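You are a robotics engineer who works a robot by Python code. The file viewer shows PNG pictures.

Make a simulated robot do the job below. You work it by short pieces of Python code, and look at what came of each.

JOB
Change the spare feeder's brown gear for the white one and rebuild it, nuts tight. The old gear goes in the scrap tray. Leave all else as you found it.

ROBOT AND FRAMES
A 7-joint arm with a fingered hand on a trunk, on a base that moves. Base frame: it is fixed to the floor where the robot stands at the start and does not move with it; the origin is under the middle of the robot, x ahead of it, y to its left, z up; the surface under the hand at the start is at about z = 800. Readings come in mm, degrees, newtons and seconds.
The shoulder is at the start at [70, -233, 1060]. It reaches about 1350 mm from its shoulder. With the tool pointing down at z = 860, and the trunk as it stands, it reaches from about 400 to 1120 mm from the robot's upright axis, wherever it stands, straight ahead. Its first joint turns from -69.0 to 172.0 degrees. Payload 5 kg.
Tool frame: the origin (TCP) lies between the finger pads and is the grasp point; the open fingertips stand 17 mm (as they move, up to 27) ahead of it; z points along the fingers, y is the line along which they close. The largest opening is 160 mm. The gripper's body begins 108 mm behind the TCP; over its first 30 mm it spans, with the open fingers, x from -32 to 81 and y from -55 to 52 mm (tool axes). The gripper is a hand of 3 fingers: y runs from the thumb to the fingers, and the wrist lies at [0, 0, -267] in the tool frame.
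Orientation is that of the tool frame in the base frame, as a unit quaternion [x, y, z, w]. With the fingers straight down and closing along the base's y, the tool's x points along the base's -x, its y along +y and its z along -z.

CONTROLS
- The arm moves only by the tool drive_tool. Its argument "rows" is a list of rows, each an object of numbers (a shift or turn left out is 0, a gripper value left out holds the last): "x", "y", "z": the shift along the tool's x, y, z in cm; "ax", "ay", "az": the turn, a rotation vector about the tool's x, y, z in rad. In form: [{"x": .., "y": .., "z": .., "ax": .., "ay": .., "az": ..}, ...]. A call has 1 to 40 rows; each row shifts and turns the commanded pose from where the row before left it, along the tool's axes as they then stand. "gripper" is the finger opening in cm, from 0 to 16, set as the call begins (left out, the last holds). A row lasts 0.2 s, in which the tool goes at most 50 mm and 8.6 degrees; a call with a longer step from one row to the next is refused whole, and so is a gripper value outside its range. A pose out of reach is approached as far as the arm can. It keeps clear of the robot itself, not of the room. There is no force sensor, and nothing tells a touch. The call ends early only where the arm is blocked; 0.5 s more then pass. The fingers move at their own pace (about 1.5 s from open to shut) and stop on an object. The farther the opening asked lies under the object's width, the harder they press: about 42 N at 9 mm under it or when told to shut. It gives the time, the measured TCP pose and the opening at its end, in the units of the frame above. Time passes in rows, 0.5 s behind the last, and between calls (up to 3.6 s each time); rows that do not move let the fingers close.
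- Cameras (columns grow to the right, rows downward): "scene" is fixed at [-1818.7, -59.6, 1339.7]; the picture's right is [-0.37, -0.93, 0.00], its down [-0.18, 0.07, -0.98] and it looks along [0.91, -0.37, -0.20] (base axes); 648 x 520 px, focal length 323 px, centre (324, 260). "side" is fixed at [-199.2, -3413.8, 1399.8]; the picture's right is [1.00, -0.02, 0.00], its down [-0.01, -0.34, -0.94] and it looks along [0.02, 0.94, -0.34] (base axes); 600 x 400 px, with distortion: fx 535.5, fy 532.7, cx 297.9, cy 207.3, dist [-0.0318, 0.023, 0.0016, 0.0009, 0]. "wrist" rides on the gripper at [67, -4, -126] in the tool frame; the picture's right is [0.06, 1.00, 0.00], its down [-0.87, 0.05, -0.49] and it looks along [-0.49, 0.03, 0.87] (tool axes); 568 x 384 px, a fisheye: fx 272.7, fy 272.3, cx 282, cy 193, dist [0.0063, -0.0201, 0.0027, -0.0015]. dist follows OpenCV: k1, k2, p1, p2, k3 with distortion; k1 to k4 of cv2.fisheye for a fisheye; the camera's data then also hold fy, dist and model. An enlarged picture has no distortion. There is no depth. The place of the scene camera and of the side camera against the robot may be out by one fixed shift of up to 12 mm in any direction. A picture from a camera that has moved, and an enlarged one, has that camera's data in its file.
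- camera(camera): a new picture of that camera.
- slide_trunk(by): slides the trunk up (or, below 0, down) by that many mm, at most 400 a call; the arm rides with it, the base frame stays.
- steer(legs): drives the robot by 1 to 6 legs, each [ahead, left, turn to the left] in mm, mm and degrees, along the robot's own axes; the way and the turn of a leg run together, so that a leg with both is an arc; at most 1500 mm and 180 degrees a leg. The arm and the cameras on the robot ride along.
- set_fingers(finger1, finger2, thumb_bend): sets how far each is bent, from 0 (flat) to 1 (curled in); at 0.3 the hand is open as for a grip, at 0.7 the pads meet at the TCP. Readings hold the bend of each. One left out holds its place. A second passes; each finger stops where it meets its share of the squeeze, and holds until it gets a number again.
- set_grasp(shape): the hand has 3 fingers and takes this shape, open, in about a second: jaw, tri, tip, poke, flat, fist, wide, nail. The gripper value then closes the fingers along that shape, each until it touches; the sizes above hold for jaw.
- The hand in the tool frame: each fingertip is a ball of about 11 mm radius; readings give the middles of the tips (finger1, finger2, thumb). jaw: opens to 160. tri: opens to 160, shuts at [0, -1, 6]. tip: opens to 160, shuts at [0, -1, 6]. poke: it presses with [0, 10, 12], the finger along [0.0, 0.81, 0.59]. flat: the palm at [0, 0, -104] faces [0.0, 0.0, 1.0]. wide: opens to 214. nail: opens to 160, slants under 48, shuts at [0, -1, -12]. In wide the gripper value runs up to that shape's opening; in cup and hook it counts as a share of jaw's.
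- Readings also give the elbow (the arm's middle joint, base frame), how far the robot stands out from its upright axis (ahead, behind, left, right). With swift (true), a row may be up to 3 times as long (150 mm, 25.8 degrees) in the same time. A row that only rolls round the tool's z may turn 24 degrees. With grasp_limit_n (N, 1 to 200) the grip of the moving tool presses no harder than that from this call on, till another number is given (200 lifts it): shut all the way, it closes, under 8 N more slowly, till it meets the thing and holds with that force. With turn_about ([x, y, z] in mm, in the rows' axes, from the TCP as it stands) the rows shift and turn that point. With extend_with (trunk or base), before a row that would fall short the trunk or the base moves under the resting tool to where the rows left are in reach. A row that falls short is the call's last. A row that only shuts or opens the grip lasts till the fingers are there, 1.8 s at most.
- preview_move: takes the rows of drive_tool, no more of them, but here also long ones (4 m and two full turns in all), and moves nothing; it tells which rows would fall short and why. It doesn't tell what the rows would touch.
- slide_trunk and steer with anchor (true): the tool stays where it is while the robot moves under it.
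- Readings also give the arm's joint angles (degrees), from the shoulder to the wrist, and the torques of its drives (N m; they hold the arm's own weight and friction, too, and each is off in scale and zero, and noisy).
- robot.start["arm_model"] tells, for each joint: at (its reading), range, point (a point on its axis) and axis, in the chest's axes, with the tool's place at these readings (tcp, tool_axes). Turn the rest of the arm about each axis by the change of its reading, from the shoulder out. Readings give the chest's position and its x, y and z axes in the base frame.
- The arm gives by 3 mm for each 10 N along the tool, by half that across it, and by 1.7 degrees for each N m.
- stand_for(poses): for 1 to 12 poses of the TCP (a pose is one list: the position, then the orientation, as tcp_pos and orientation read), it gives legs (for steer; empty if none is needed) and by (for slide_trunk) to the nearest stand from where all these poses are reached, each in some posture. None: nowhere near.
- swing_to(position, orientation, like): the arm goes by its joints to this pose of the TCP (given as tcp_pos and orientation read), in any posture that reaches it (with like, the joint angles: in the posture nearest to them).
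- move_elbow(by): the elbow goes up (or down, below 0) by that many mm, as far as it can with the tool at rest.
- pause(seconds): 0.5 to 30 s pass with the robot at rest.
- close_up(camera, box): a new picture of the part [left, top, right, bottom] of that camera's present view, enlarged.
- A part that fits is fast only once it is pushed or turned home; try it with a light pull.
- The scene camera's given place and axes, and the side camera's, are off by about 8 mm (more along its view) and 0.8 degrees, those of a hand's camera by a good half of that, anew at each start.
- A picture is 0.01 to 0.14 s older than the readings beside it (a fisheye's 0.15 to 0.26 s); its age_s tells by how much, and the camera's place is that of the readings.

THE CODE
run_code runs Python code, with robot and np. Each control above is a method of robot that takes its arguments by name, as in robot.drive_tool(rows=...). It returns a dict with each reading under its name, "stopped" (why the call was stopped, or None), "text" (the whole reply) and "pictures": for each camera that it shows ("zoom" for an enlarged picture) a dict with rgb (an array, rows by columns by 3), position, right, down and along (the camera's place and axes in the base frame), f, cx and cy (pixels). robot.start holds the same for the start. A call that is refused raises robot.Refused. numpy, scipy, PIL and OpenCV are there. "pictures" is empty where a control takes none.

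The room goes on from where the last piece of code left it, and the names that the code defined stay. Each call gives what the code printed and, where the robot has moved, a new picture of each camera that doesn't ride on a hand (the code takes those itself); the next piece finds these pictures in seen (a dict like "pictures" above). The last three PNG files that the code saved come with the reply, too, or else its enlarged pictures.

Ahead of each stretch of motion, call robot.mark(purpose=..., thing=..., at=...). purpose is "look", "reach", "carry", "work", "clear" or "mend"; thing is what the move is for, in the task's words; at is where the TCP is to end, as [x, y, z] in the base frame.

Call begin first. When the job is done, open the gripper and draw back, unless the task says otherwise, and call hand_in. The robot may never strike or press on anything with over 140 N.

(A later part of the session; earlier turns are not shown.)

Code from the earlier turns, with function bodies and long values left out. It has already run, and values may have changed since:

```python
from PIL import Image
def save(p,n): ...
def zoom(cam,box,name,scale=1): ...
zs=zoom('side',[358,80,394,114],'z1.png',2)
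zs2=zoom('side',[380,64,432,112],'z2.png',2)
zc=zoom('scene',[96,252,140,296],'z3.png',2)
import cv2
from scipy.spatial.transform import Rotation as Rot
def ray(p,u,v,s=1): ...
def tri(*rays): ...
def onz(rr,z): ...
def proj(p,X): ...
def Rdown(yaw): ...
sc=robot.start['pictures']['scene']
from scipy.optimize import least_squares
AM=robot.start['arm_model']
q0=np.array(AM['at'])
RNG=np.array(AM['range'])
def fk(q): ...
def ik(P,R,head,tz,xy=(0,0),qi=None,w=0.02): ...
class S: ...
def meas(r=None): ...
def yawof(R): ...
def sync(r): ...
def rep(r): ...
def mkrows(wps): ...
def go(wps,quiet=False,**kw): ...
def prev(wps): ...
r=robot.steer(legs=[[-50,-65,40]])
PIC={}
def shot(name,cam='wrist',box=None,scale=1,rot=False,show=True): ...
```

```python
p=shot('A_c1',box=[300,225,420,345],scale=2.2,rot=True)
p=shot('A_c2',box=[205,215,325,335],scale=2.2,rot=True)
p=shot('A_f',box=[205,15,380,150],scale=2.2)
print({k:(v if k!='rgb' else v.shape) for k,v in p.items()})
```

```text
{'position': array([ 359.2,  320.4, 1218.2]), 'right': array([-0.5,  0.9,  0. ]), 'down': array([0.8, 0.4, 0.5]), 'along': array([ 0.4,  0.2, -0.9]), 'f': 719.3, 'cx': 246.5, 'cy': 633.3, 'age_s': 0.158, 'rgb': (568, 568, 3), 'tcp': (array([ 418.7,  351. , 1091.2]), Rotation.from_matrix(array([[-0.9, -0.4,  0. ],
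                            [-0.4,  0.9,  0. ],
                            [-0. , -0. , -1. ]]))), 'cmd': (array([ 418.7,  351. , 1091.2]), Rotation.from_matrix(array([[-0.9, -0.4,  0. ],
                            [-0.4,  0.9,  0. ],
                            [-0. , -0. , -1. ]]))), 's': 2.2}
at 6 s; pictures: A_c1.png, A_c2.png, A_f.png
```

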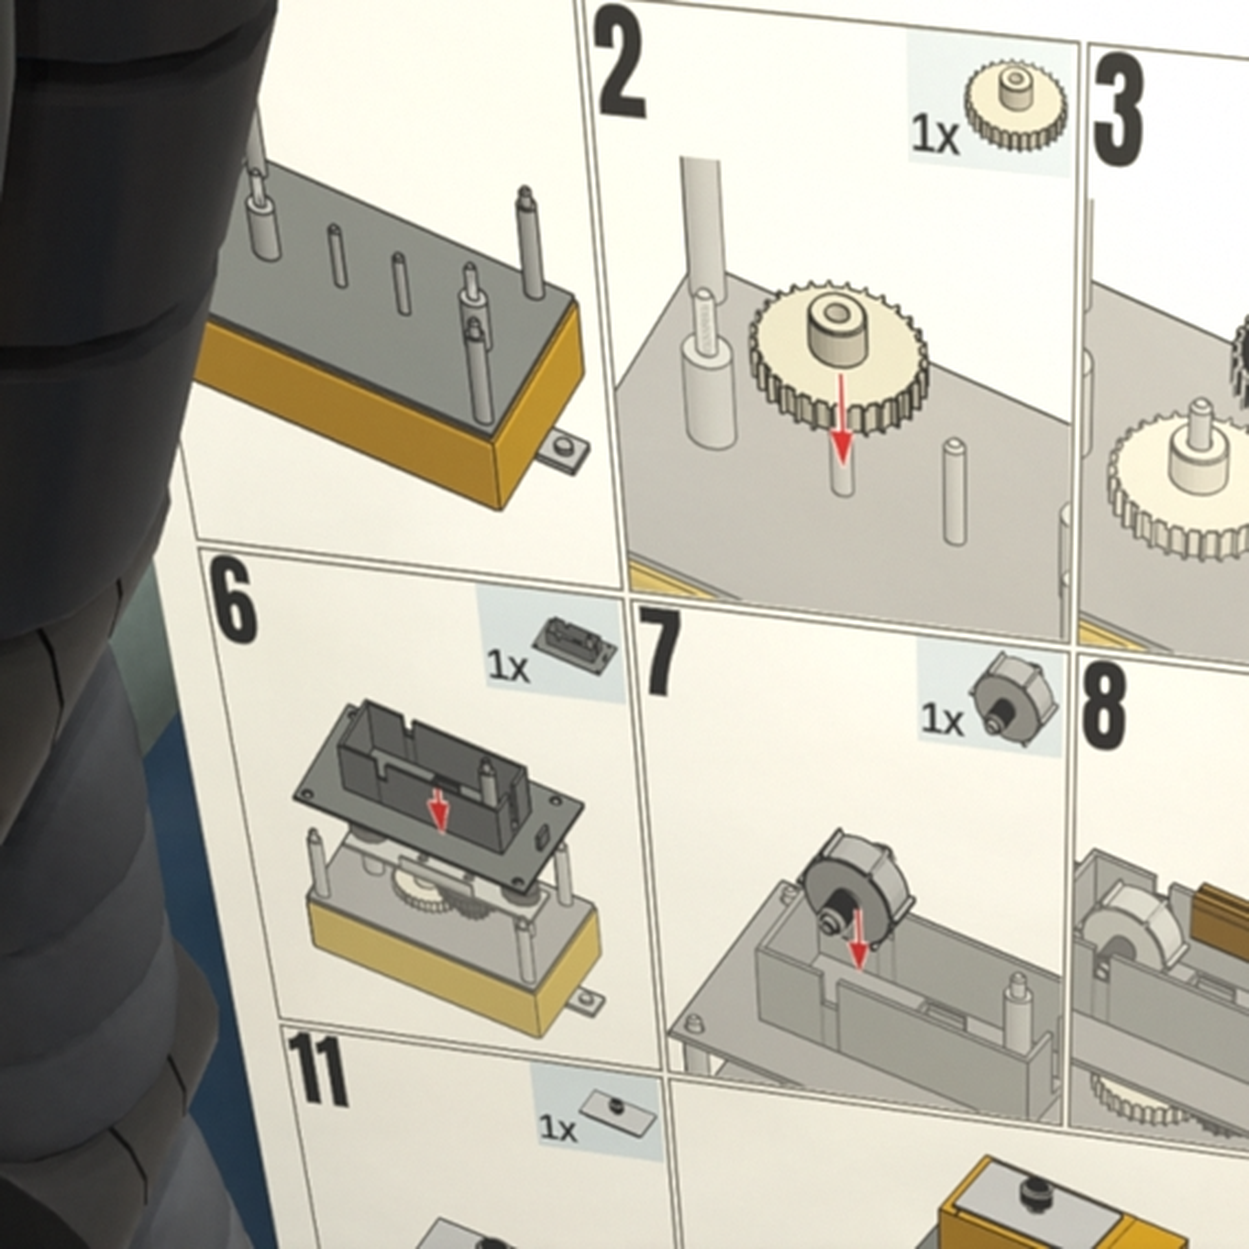

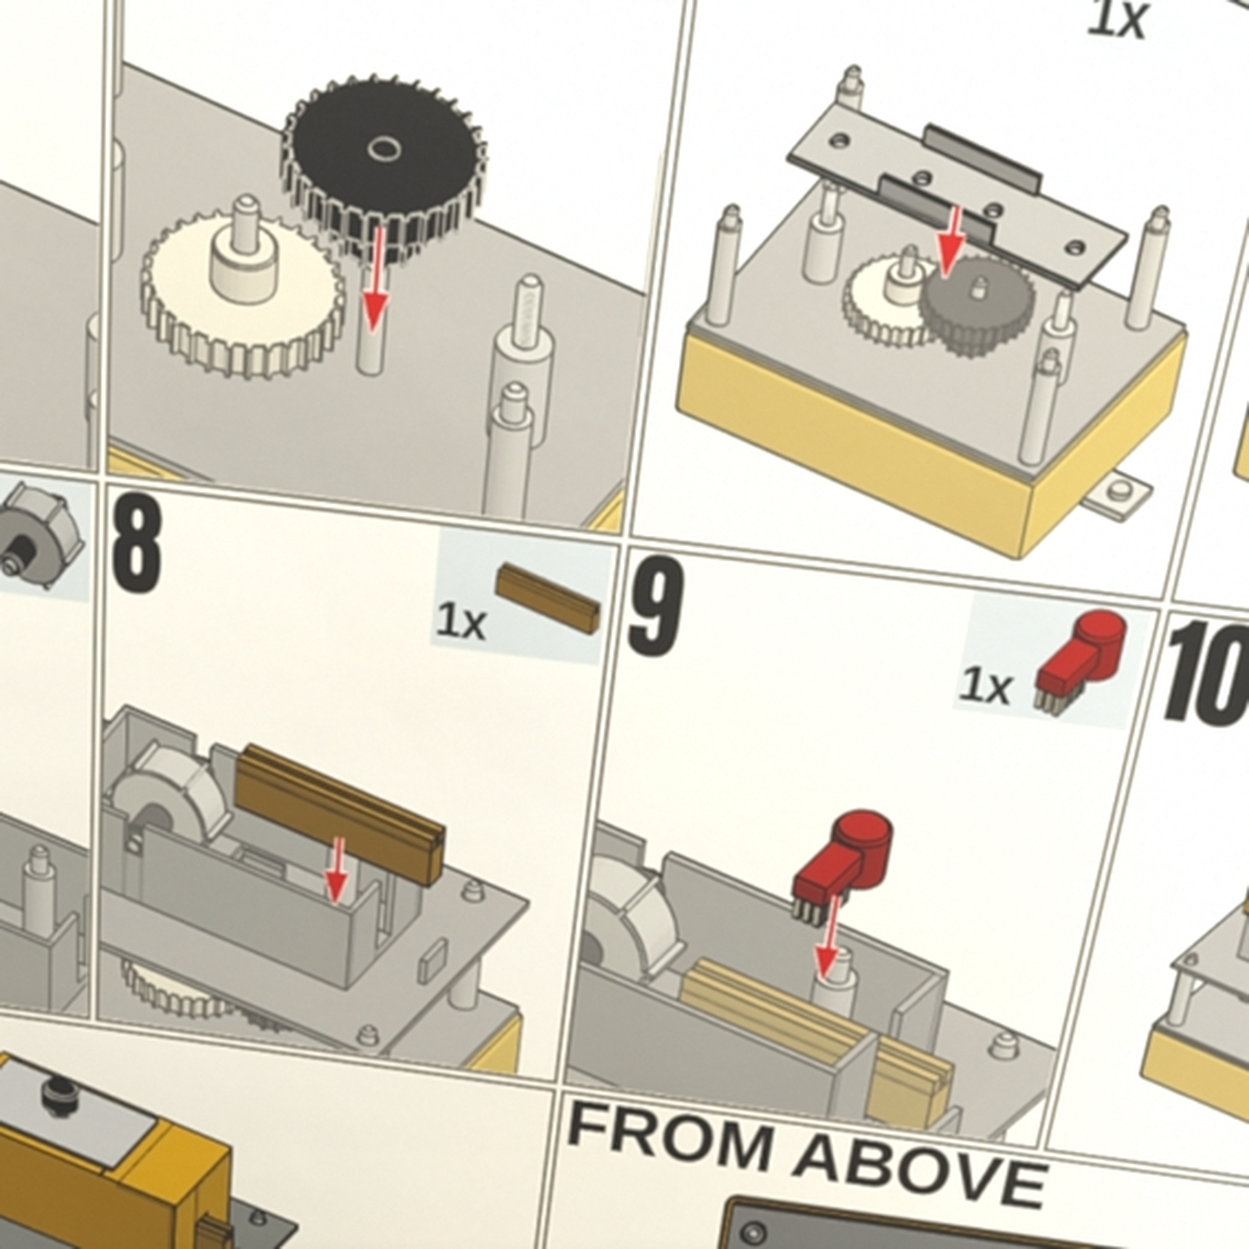

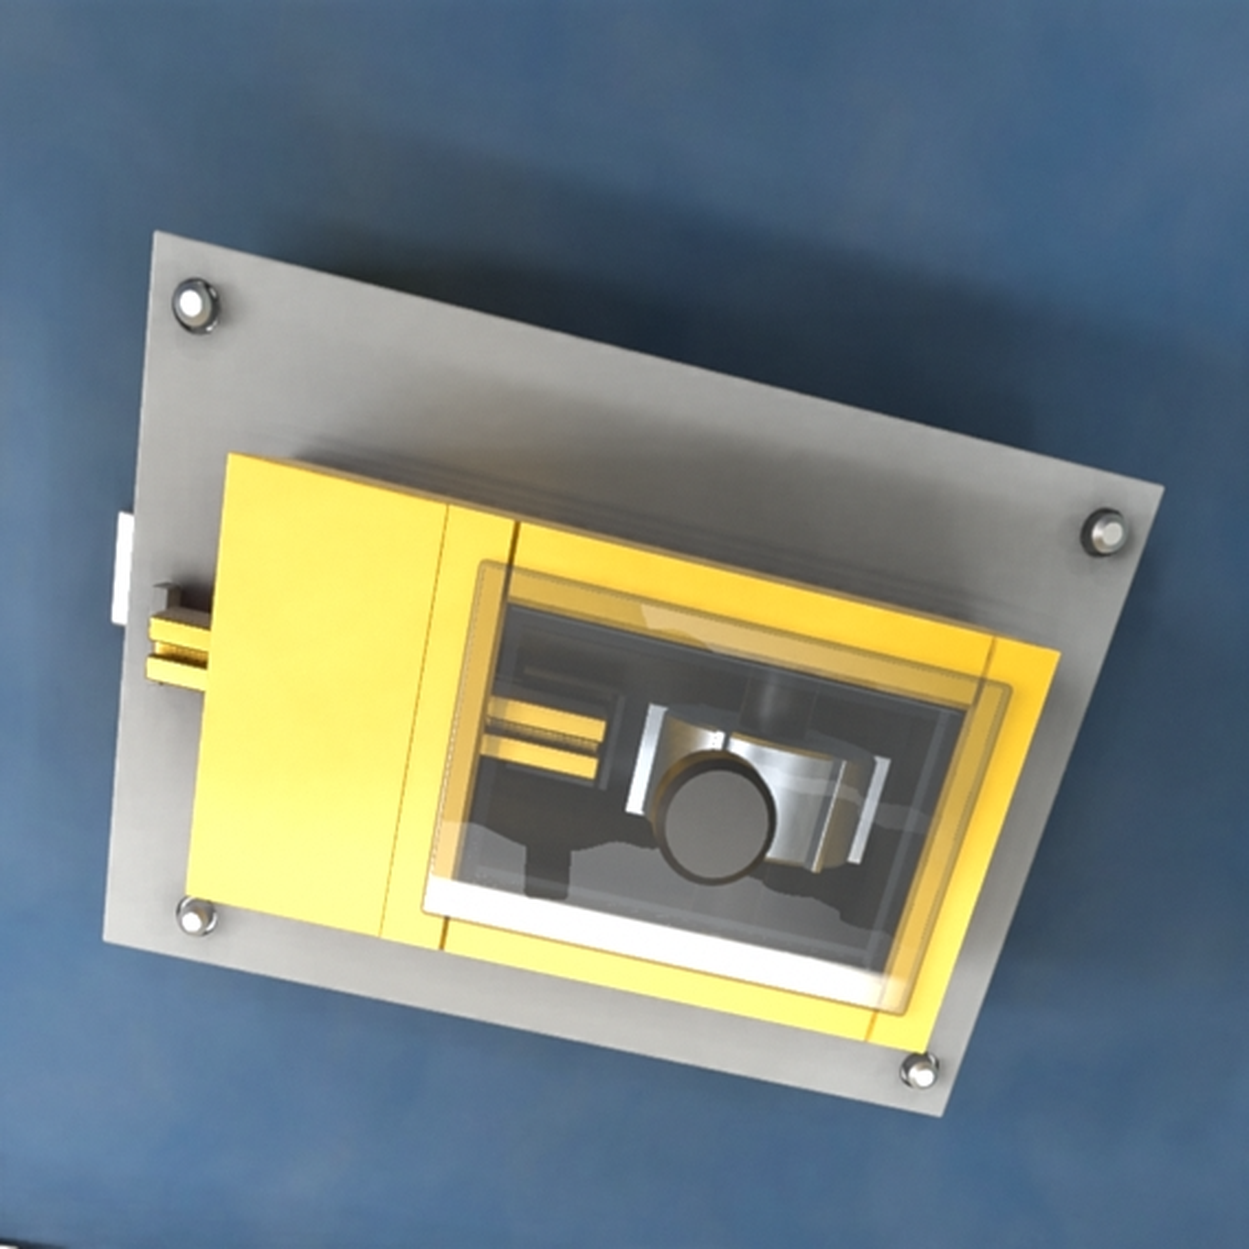

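```python
np.set_printoptions(precision=2,suppress=True,linewidth=150)
OBS=[]  # (pic, point name, u, v) in raw pixels of that pic
def obs(pic,d):
    s=PIC[pic]['s']
    for k,(u,v) in d.items():
        OBS[:]=[o for o in OBS if not(o[0]==pic and o[1]==k)]
        OBS.append((pic,k,(u+.5)/s-.5,(v+.5)/s-.5))
obs('A_f',dict(dFR=(155,231),dFL=(1164,487),dBL=(942,1116),dBR=(104,940),pFR=(190,303),pFL=(1104,534),pBL=(923,1075),pBR=(191,921),cFR=(229,453),cFL=(1060,652),cBL=(924,1052),cBR=(187,897)))
for o in OBS:
    z={'d':883,'p':887.5,'c':939}[o[1][0]]; print(o[1],onz(ray(PIC[o[0]],o[2],o[3]),z))
print('gear',onz(ray(PIC['A'],901,270,2),797))
robot.mark(purpose='reach',thing="spare feeder's cover",at=[412,365,920])
r=go([([413,360,1050],Rdown(65),30)],gripper=13)
p=shot('B',scale=2)
```

```text
dFR [355.72 243.21 883.  ]
dFL [303.65 420.56 883.  ]
dBL [422.32 455.12 883.  ]
dBR [473.76 278.05 883.  ]
pFR [362.37 253.28 887.5 ]
pFL [315.53 414.33 887.5 ]
pBL [415.82 444.31 887.5 ]
pBR [460.12 292.99 887.5 ]
cFR [376.61 276.02 939.  ]
cFL [338.93 403.93 939.  ]
cBL [403.38 422.7  939.  ]
cBR [440.94 295.12 939.  ]
gear [316.38 646.39 797.  ]
t 7.6 P [ 412.7  360.1 1050. ] err [-0.3  0.1  0. ] yaw 64.7 rerr [-0.1  0.2 -0.3] w 129.4 stop None 
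   q [143.6, 13.9, -114.7, 109.1, -62.4, 45.6, 70.0] tq [42.98, 6.53, 10.98, -6.15, 0.11, -0.05, 0.19]
at 8 s; pictures: scene, side, B.png
```

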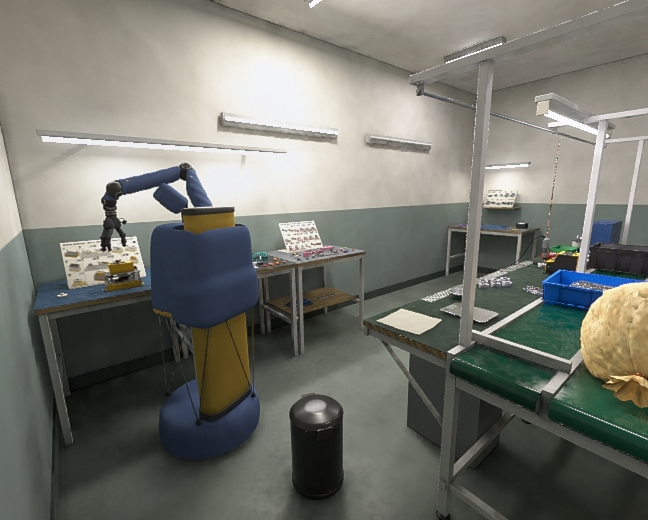

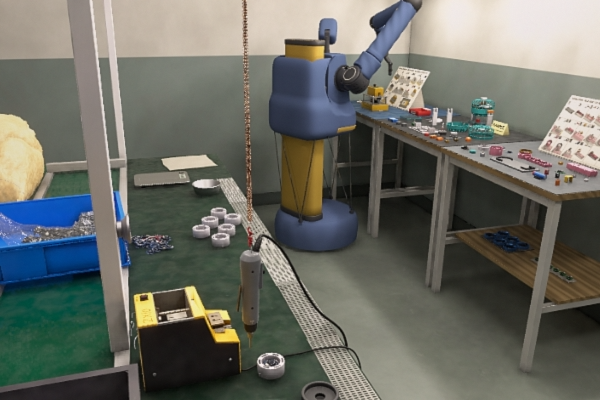

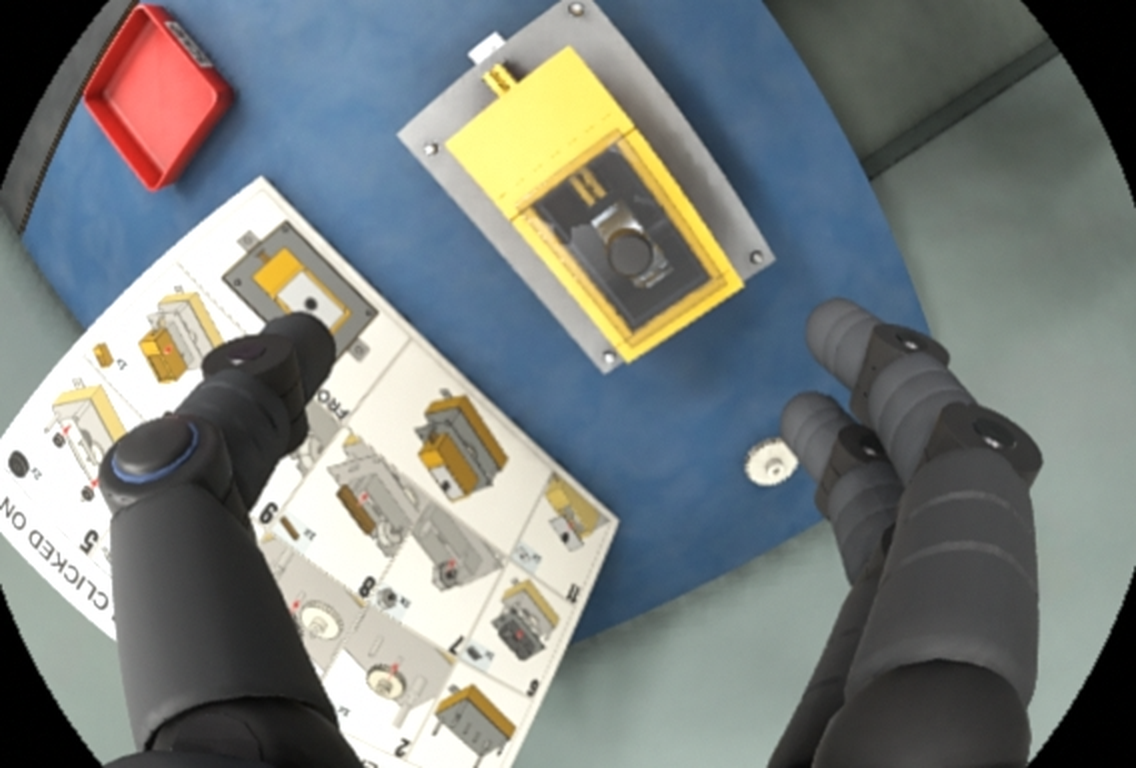

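```python
p=shot('B_f',box=[195,0,395,195],scale=2.2)
p=shot('B_c',box=[110,70,420,290],scale=2.2)
```

```text
at 8 s; pictures: B_f.png, B_c.png
```

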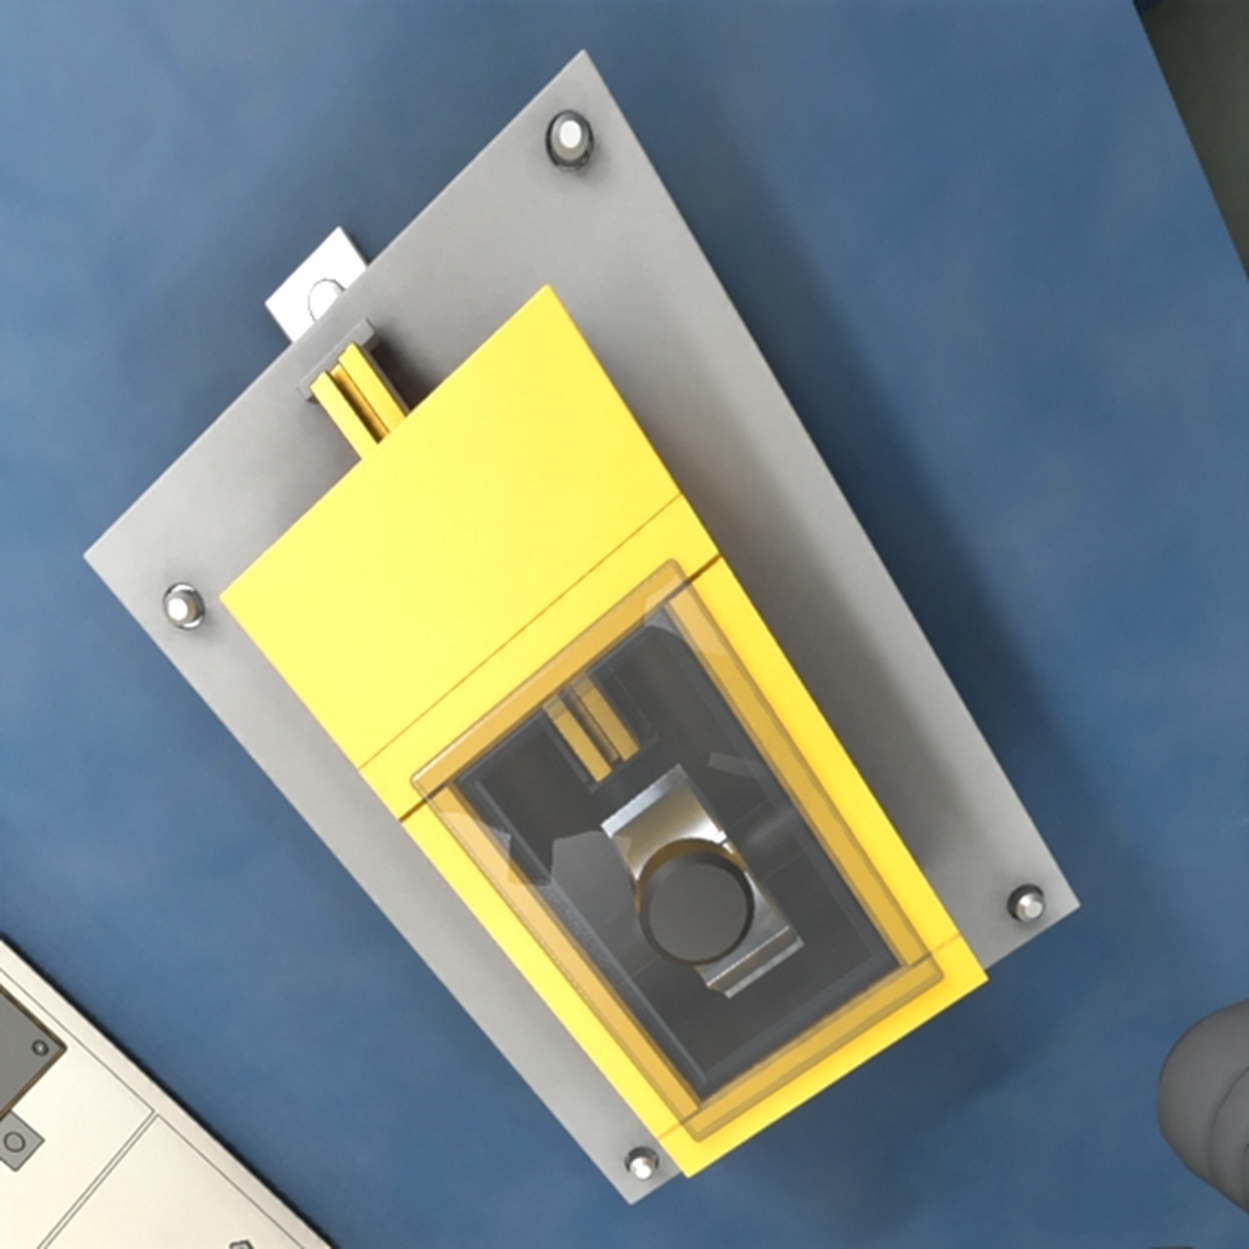

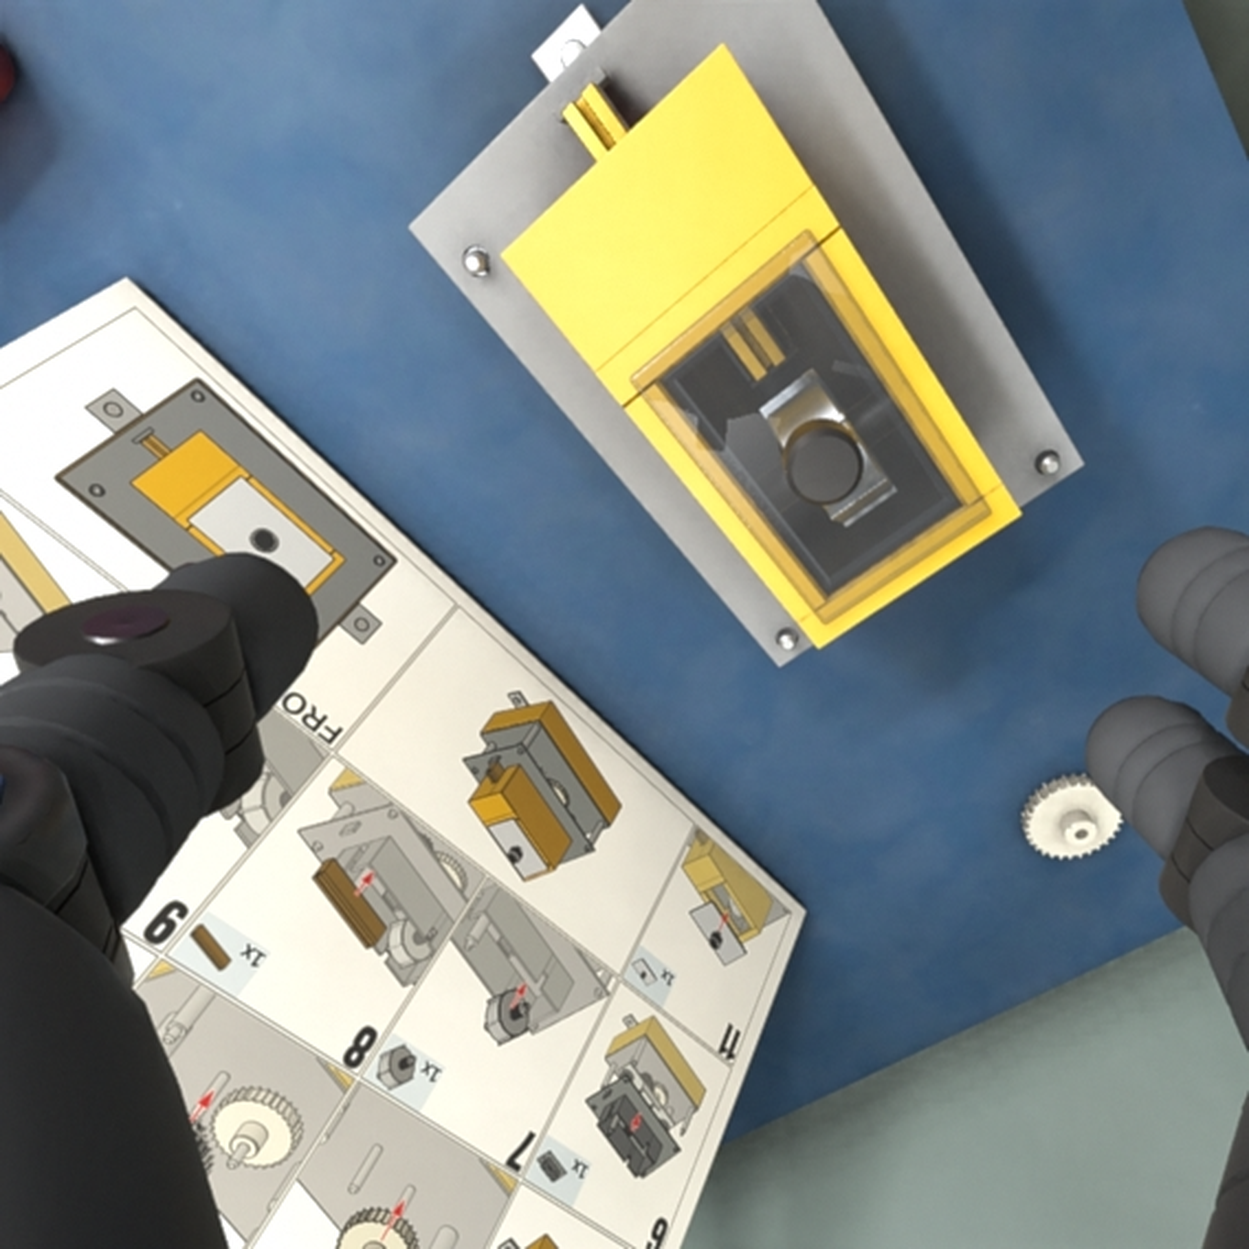

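```python
obs('B_f',dict(dFR=(584,50),dFL=(1081,906),dBL=(632,1204),dBR=(83,555),pFR=(569,133),pFL=(1030,906),pBL=(642,1168),pBR=(178,608),cFR=(547,285),cFL=(988,979),cBL=(690,1178),cBR=(220,598),knob=(697,908)))
obs('A_f',dict(knob=(715,824)))
r=robot.camera(camera='wrist'); print(r['text'], [k for k in r])
r=robot.close_up(camera='wrist',box=[380,140,460,240]); print(r['text'], [k for k in r])
for n in ('A','A_f','B','B_f'):
    p=PIC[n];P,R=p['tcp']; print(n,R.inv().apply(p['position']-P),R.inv().apply(p['right'])*100,R.inv().apply(p['along'])*100,p['position'])
print(S.last['fingertips'],S.last['orientation'])
p=shot('B_t1',box=[375,140,455,240],scale=2)
p=shot('B_t2',box=[105,130,185,210],scale=2)
```

```text
taken ['stopped', 'text', 'taken', 'pictures']
4.77 times; it has an f, cx and cy of its own ['stopped', 'text', '4.77 times; it has an f, cx and cy of its own', 'pictures']
A [  66.6    -2.85 -127.13] [ 6.03 99.82 -0.15] [-49.07   3.1   87.08] [ 359.2  320.4 1218.2]
A_f [  66.6    -2.85 -127.13] [ 6.03 99.82 -0.15] [-49.07   3.1   87.08] [ 359.2  320.4 1218.2]
B [  65.7    -4.17 -126.39] [ 6.28 99.8   0.1 ] [-49.13   2.99  87.05] [ 388.8  299.2 1176.6]
B_f [  65.7    -4.17 -126.39] [ 6.28 99.8   0.1 ] [-49.13   2.99  87.05] [ 388.8  299.2 1176.6]
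[[15.0, 75.9, 6.9], [-15.9, 75.6, 6.6], [-0.3, -76.3, 5.0]] [-0.535, 0.845, 0.0, -0.002]
at 8 s; pictures: B_t1.png, B_t2.png
```

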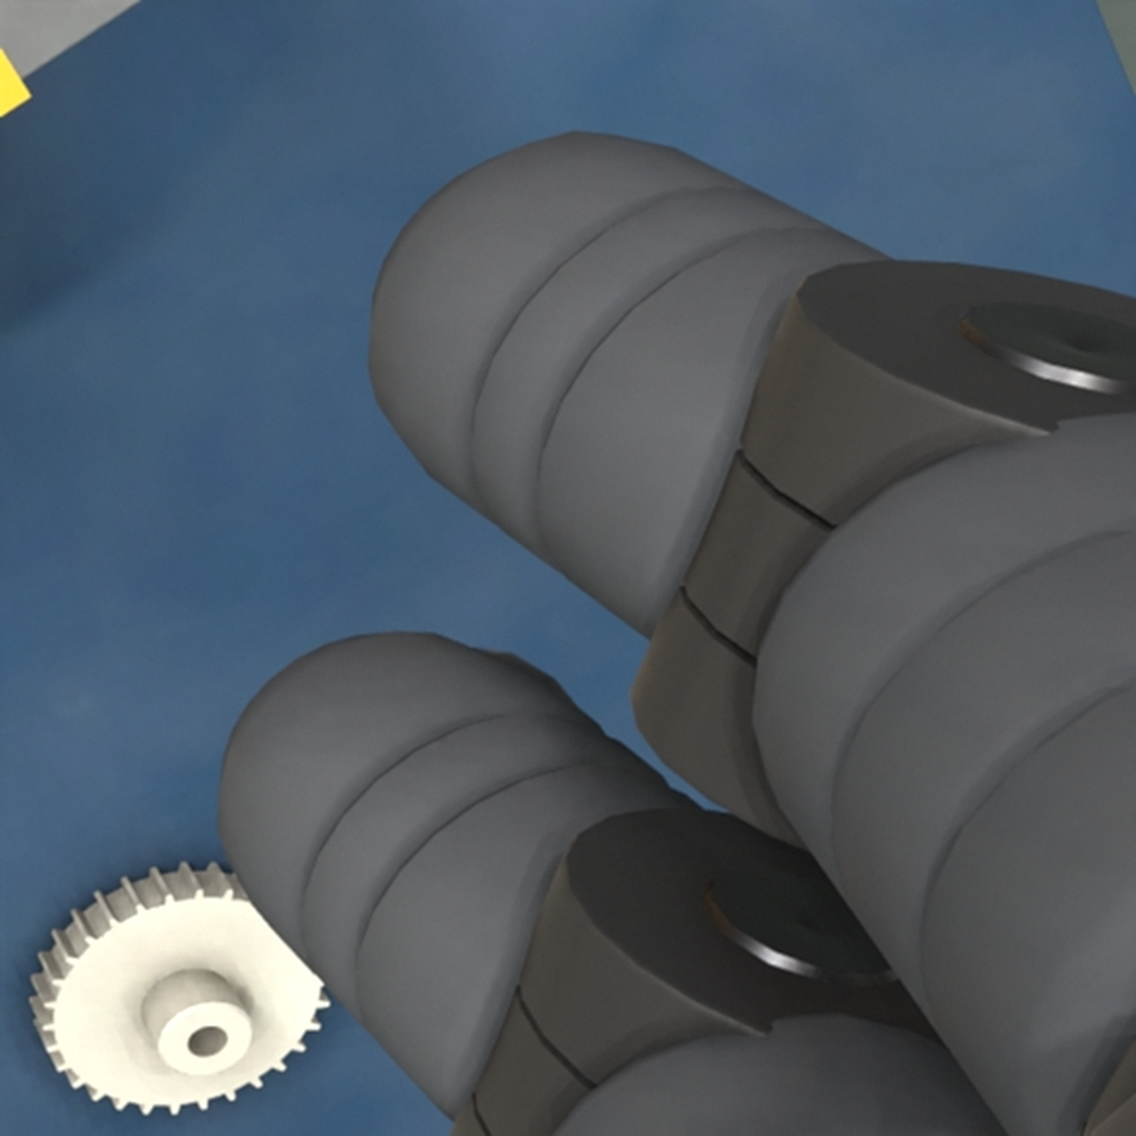

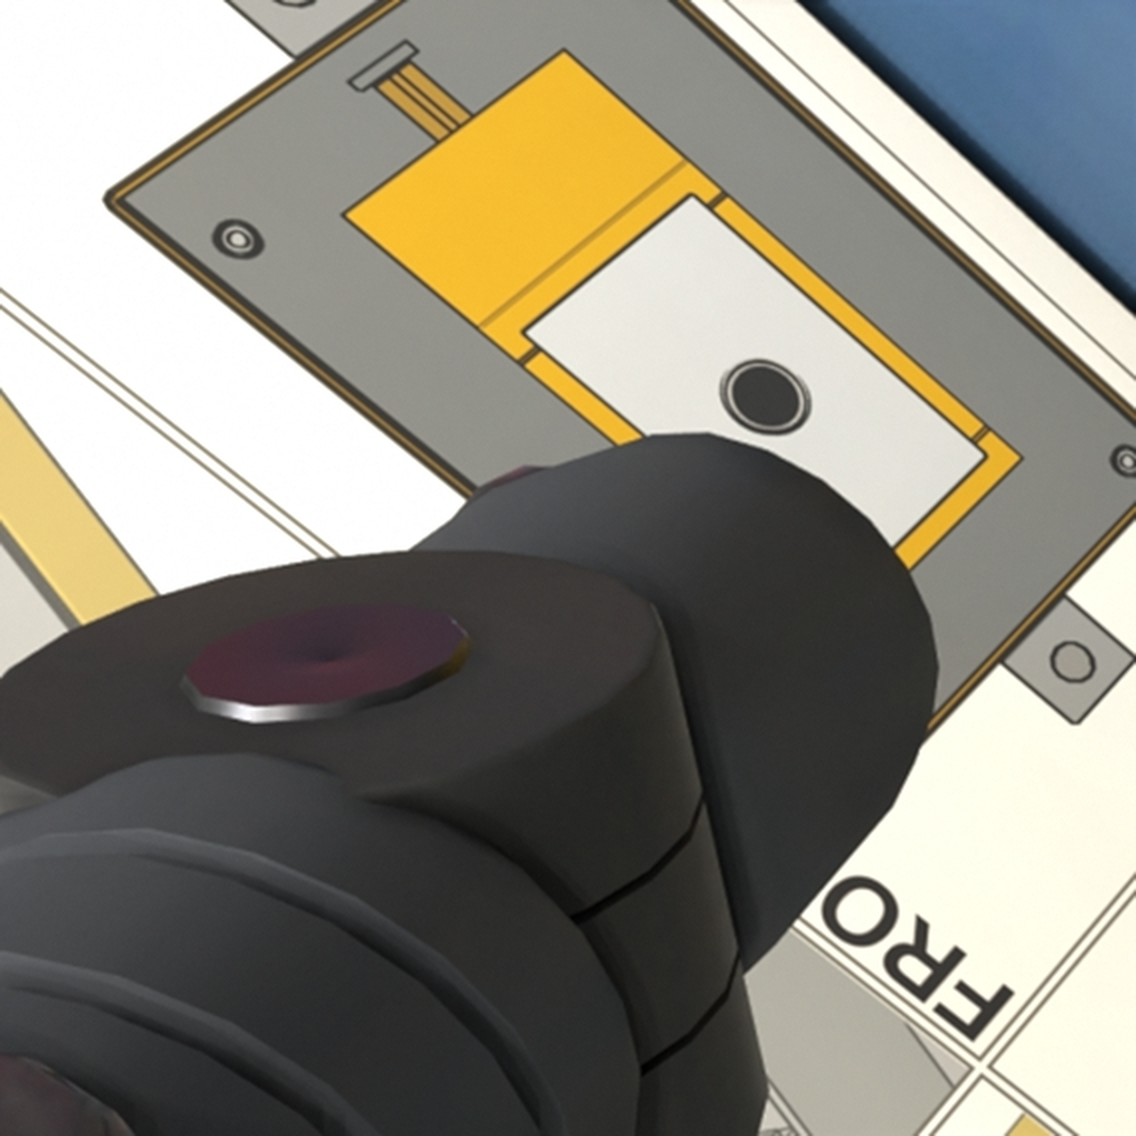

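```python
TIPOBS=[]
def tipobs(pic,centre,pts):
    s=PIC[pic]['s']
    for u,v in pts: TIPOBS.append((pic,np.array(centre,float),(u+.5)/s-.5,(v+.5)/s-.5))
tipobs('B_t1',[15,75.8,6.5],[(580,131),(500,155),(430,208),(385,265),(370,350),(378,400),(425,468)])
tipobs('B_t1',[-15,75.8,6.5],[(430,633),(370,633),(290,662),(240,720),(220,800),(228,860)])
tipobs('B_t2',[0,-76.5,5],[(710,434),(790,462),(870,520),(920,595),(938,670),(925,740),(893,805)])
obs('B_t1',dict(wg=(207,1041)))
zs['s']=2;zc['s']=2;PIC['S_0']=zs
PIC['C_0']=PIC['A_sc']
obs('S_0',dict(knob=(570,95),pFL=(321,312),pFR=(540,382),pBR=(833,366),cFL=(409,144),cFR=(581,196),cBR=(776,187),dFL=(283,326),dFR=(524,405),dBR=(885,393),bFL=(263,632),bFR=(501,720),wg=(228,470)))
obs('C_0',dict(knob=(457,99),pFL=(217,457),pBL=(173,386),pFR=(967,350),cFL=(267,224),cFR=(847,152),cBL=(233,183),cBR=(806,114),dFL=(187,489),dFR=(1014,372),dBL=(135,404),bFL=(243,864),bFR=(1067,724)))
def camR(p): return Rot.from_matrix(np.stack([p['right'],p['down'],p['along']],1))
def camvec(p,u,v):
    o,d=ray(p,u,v); return camR(p).inv().apply(d)
def grp(n): return n.split('_')[0]
M0t=np.array([67,-4,-126.5]); 
M0R=Rot.concatenate([PIC[n]['tcp'][1].inv()*camR(PIC[n]) for n in('A','B')]).mean()
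class CAL: pass
CAL.t=M0t.copy();CAL.R=M0R;CAL.X={};CAL.G={}
def BA(verbose=True,extra=None,sp=0.5,sr=0.08):
    gs=sorted({grp(o[0]) for o in OBS}); rp={}
    for o in OBS: rp.setdefault(grp(o[0]),PIC[o[0]])
    cnt={}
    for o in OBS: cnt.setdefault(o[1],set()).add(grp(o[0]))
    ks=sorted(k for k in cnt if len(cnt[k])>1)
    O=[o for o in OBS if o[1] in ks]
    X0=np.array([CAL.X[k] if k in CAL.X else tri(*[ray(PIC[o[0]],o[2],o[3]) for o in O if o[1]==k])[0] for k in ks])
    V=np.array([camvec(PIC[o[0]],o[2],o[3]) for o in O]); gi=np.array([gs.index(grp(o[0])) for o in O]); ki=np.array([ks.index(o[1]) for o in O])
    sg=np.array([0.6/min(PIC[o[0]]['f'],2500) for o in O])
    TV=np.array([camvec(PIC[o[0]],o[2],o[3]) for o in TIPOBS]);TC=np.array([o[1] for o in TIPOBS])
    ng=len(gs); C0=[(np.array(rp[g]['position']),camR(rp[g])) for g in gs]
    def unpack(x):
        ht=M0t+x[:3];hR=M0R*Rot.from_rotvec(np.radians(x[3:6]));cams=[];tools=[]
        for i,g in enumerate(gs):
            e=x[7+6*i:13+6*i];c,Rc=C0[i]
            if g in('S','C'): cams.append((c+e[:3],Rot.from_rotvec(np.radians(e[3:]))*Rc));tools.append(None)
            else:
                Rt=Rc*M0R.inv();Pt=c-Rt.apply(M0t)
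                Rt=Rot.from_rotvec(np.radians(e[3:]))*Rt;Pt=Pt+e[:3]
                cams.append((Pt+Rt.apply(ht),Rt*hR));tools.append((Pt,Rt))
        return ht,hR,cams,tools,x[7+6*ng:].reshape(-1,3)
    def f(x,parts=False):
        ht,hR,cams,tools,X=unpack(x)
        Cc=np.array([c[0] for c in cams])[gi];Rm=np.array([c[1].as_matrix() for c in cams])[gi]
        d=np.einsum('nji,nj->ni',Rm,X[ki]-Cc);d/=np.linalg.norm(d,axis=1)[:,None]
        r1=(d-V)/sg[:,None]
        D=hR.apply(TV); r2=(np.linalg.norm(np.cross(TC-ht,D),axis=1)-(11+x[6]))/0.8
        r3=[x[:3]/3,x[3:6]/0.4,[x[6]/0.7]]
        for i,g in enumerate(gs):
            e=x[7+6*i:13+6*i]
            if g in('S','C'): r3+=[e[:3]/10,e[3:]/0.6]
            else:
                r3+=[e[:3]/sp,e[3:]/sr]
                r3+=[(tools[i][0]-rp[g]['tcp'][0])/0.9]
        r4=extra(dict(zip(ks,X))) if extra else []
        if parts: return r1,r2
        return np.concatenate([r1.ravel(),r2]+r3+[np.array(r4,float)])
    s=least_squares(f,np.r_[np.zeros(7+6*ng),X0.ravel()],loss='soft_l1',f_scale=2)
    ht,hR,cams,tools,X=unpack(s.x);CAL.t,CAL.R=ht,hR;CAL.X.update(dict(zip(ks,X)));CAL.G=dict(zip(gs,cams));CAL.T=dict(zip(gs,tools))
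    if verbose:
        r1,r2=f(s.x,True);sd=np.sqrt(np.diag(np.linalg.inv(s.jac.T@s.jac)))
        print('hand-eye',s.x[:7],'sd',sd[:7],'tipres',np.abs(r2).max())
        for i,g in enumerate(gs):
            print(g,s.x[7+6*i:13+6*i],'rms',np.sqrt((r1[gi==i]**2).sum(1).mean()).round(2),'' if tools[i] is None else ('tool-cmd',tools[i][0]-rp[g]['cmd'][0],'tool-read',tools[i][0]-rp[g]['tcp'][0]))
        for j,k in enumerate(ks): print(k,X[j],sd[7+6*ng+3*j:][:3],np.linalg.norm(r1[ki==j],axis=1).max().round(1))
def flat(X):
    r=[]
    for pre in 'dpc':
        z=np.array([X[pre+k][2] for k in('FL','FR','BL','BR')]); r+=list((z-z.mean())/0.15)
    return r
BA(extra=flat)
```

```text
hand-eye [-0.06 -1.19  5.18 -0.49 -0.26 -0.35  0.04] sd [0.69 0.61 1.26 0.2  0.18 0.15 0.44] tipres 1.2260201529457548
A [ 0.63 -0.34 -0.15  0.   -0.05 -0.03] rms 0.48 ('tool-cmd', array([0.44, 0.93, 0.46]), 'tool-read', array([0.44, 0.93, 0.46]))
B [-0.84 -0.18  0.03 -0.01  0.03  0.01] rms 0.53 ('tool-cmd', array([-0.34,  1.02, -0.06]), 'tool-read', array([-0.04,  0.92, -0.06]))
C [-8.28 -5.97 -2.31  0.93 -0.16 -0.47] rms 0.92 
S [ 2.47  2.45  1.03  0.06 -0.38  0.32] rms 0.43 
bFL [309.48 412.91 802.25] [1.36 1.1  1.93] 0.4
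bFR [358.88 243.07 803.05] [1.33 1.   1.91] 0.2
cBL [404.44 414.37 952.02] [0.67 0.78 1.6 ] 0.7
cBR [439.9  294.96 952.  ] [0.69 0.62 1.6 ] 0.6
cFL [344.34 396.35 952.01] [0.64 0.75 1.6 ] 1.6
cFR [379.79 277.13 951.96] [0.65 0.63 1.6 ] 0.9
dBL [423.58 446.32 895.05] [0.84 0.93 1.69] 0.6
dBR [473.27 278.23 895.04] [0.87 0.76 1.68] 0.7
dFL [311.23 413.01 895.09] [0.81 0.87 1.68] 0.5
dFR [360.9  245.14 895.06] [0.79 0.78 1.68] 0.9
knob [387.58 360.5  971.35] [0.59 0.63 1.63] 0.9
pBL [417.4  435.76 900.07] [0.81 0.89 1.68] 1.0
pBR [459.84 292.66 900.11] [0.82 0.72 1.68] 0.2
pFL [322.42 407.2  900.08] [0.78 0.85 1.68] 1.8
pFR [367.14 254.92 900.14] [0.76 0.75 1.68] 1.1
wg [324.11 631.67 820.23] [1.18 2.47 2.33] 0.4
at 8 s; pictures: none, as the robot has not moved
```

```python
def cal(n):
    p=dict(PIC[n]);g=grp(n)
    if g in CAL.G: c,Rc=CAL.G[g]
    elif g[0] in 'SC' and len(g)==1: raise
    else:
        Rt=camR(p)*M0R.inv();Pt=np.array(p['position'])-Rt.apply(M0t); c,Rc=Pt+Rt.apply(CAL.t),Rt*CAL.R
    M=Rc.as_matrix();p.update(position=c,right=M[:,0],down=M[:,1],along=M[:,2]);return p
def cray(n,u,v): return ray(cal(n),u,v,PIC[n]['s'])
def frame():
    X=CAL.X; S.O=np.mean([X['p'+k] for k in('FL','FR','BL','BR')],0)
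    c=np.mean([X['d'+k] for k in('FL','FR','BL','BR')],0); S.O=np.array([c[0],c[1],0])
    l=(X['dFL']-X['dFR'])+(X['dBL']-X['dBR']); S.th=np.degrees(np.arctan2(-l[0],l[1])); S.RF=Rot.from_euler('z',S.th,degrees=True); print('frame',S.O,S.th)
def W(n,l,z): return S.O+S.RF.apply([n,l,z])
def F(X): return S.RF.inv().apply(np.array(X)-S.O)
frame()
def ortho(n,z,nr,lr,ppm,name=None,grid=50,marks=()):
    # picture: up = +n (back), right = -l
    p=cal(n);nn=np.arange(nr[1],nr[0],-1/ppm);ll=np.arange(lr[1],lr[0],-1/ppm)
    N,L=np.meshgrid(nn,ll,indexing='ij');X=S.O+S.RF.apply(np.stack([N.ravel(),L.ravel(),np.full(N.size,z)],1))
    uv=proj(p,X).astype('float32');im=cv2.remap(np.asarray(p['rgb']).astype('uint8'),uv[:,0].reshape(N.shape),uv[:,1].reshape(N.shape),cv2.INTER_CUBIC)
    raw=im.copy()
    if grid:
        for a in np.arange(np.ceil(nr[0]/grid)*grid,nr[1],grid):
            y=int(round((nr[1]-a)*ppm));cv2.line(im,(0,y),(im.shape[1],y),(0,255,0),1);cv2.putText(im,'%g'%a,(2,y-2),0,0.45,(255,0,255),1)
        for a in np.arange(np.ceil(lr[0]/grid)*grid,lr[1],grid):
            x=int(round((lr[1]-a)*ppm));cv2.line(im,(x,0),(x,im.shape[0]),(0,255,0),1);cv2.putText(im,'%g'%a,(x+2,12),0,0.45,(255,0,255),1)
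        im=cv2.addWeighted(im,0.5,raw,0.5,0)
    for m in marks: cv2.circle(im,(int(round((lr[1]-m[1])*ppm*16)),int(round((nr[1]-m[0])*ppm*16))),int(round(m[2]*ppm*16)),(255,0,0),1,cv2.LINE_AA,4)
    if name: Image.fromarray(im).save(name)
    return raw
ortho('A',802,(-200,400),(-450,450),1.4,'o1.png');ortho('B',802,(-200,400),(-450,450),1.4,'o2.png')
for k,v in CAL.X.items(): print(k,F(v))
```

```text
frame [392.24 345.67   0.  ] 16.476059402052922
bFL [-60.3   87.95 802.25]
bFR [-61.09 -88.93 803.05]
cBL [ 31.18  62.41 952.02]
cBR [ 31.32 -62.15 952.  ]
cFL [-31.57  62.18 952.01]
cFR [-31.39 -62.19 951.96]
dBL [ 58.59  87.63 895.05]
dBR [ 58.57 -87.66 895.04]
dFL [-58.59  87.55 895.09]
dFR [-58.57 -87.51 895.06]
knob [ -0.27  15.54 971.35]
pBL [ 49.68  79.25 900.07]
pBR [ 49.78 -70.01 900.11]
pFL [-49.51  78.81 900.08]
pFR [-49.82 -79.91 900.14]
wg [ 15.78 293.58 820.23]
at 8 s; pictures: o1.png, o2.png
```

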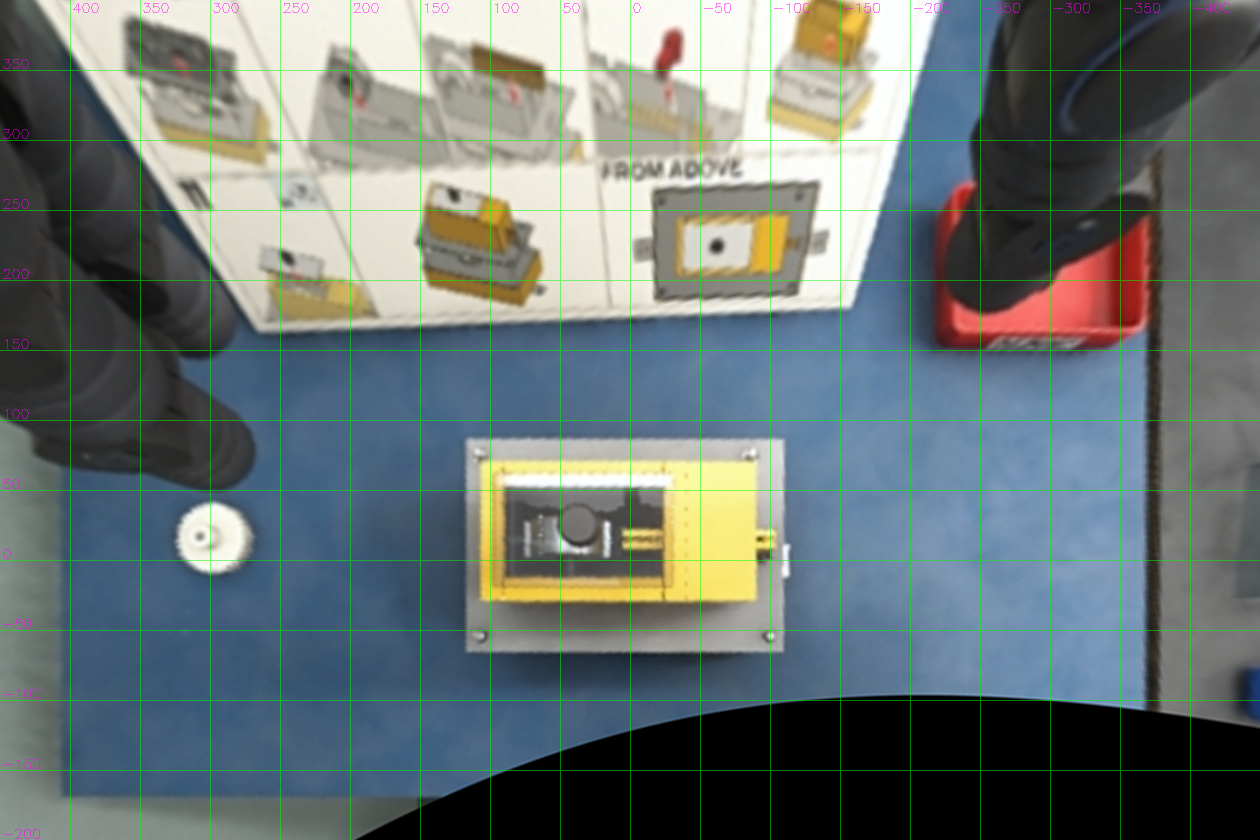

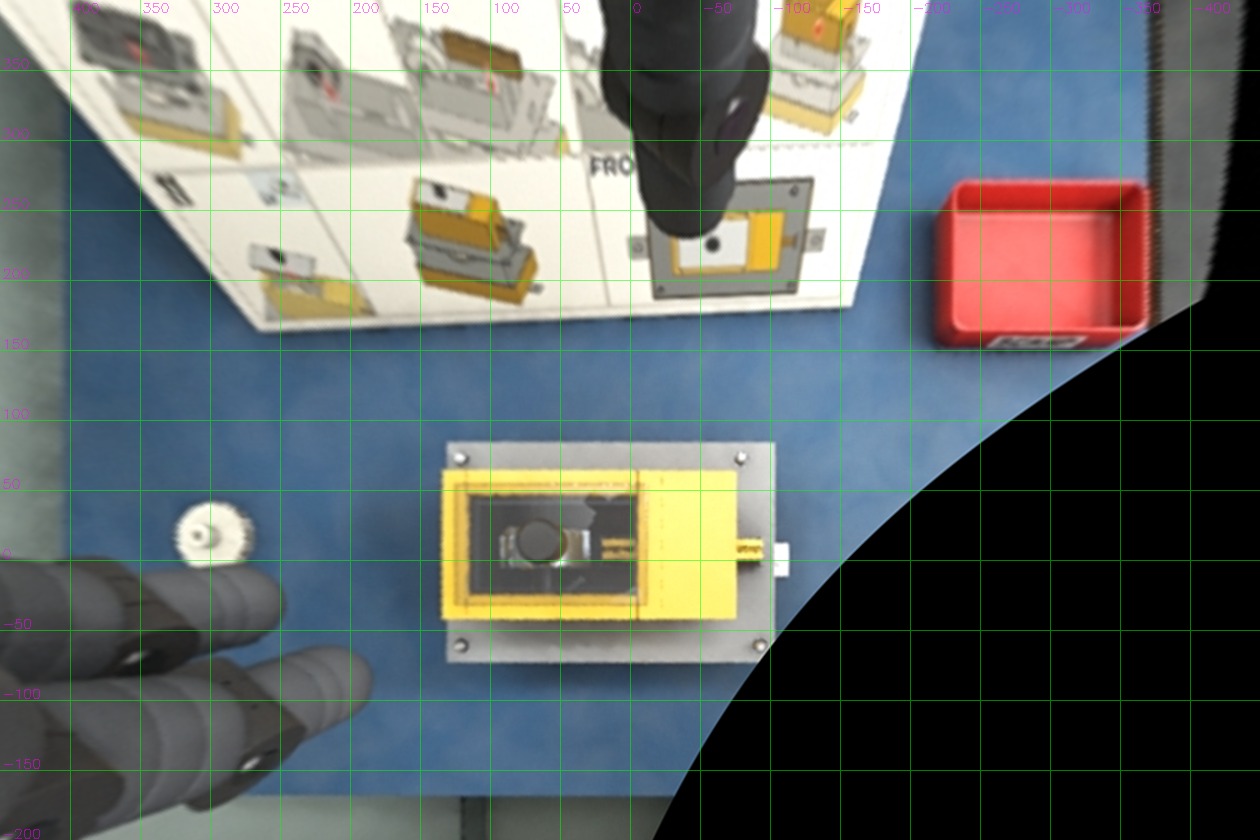

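```python
YG=S.th+90
robot.mark(purpose='reach',thing="spare feeder's cover",at=list(W(0,3,935)))
r=go([(W(0,3,1012),Rdown(YG),25)],gripper=9.2)
p=shot('D',scale=2,show=False)
uv=proj(cal('D'),np.array([CAL.X[k] for k in ('dFL','dFR','dBL','dBR','pFR','pBR')]));print(uv)
p=shot('D_f',box=[185,0,385,230],scale=2.2)
```

```text
t 9.1 P [ 391.3  348.4 1012.7] err [-0.1 -0.2  0.7] yaw 106.6 rerr [-0.1 -0.1  0.1] w 91.8 stop None 
   q [145.2, 12.7, -118.1, 114.2, -54.3, 43.2, 34.9] tq [40.08, 6.6, 9.87, -6.73, 0.34, 0.14, 0.19]
[[334.24 207.55]
 [360.83  32.26]
 [222.63 200.81]
 [221.96  21.66]
 [351.5   38.74]
 [230.12  41.01]]
at 9 s; pictures: scene, side, D_f.png
```

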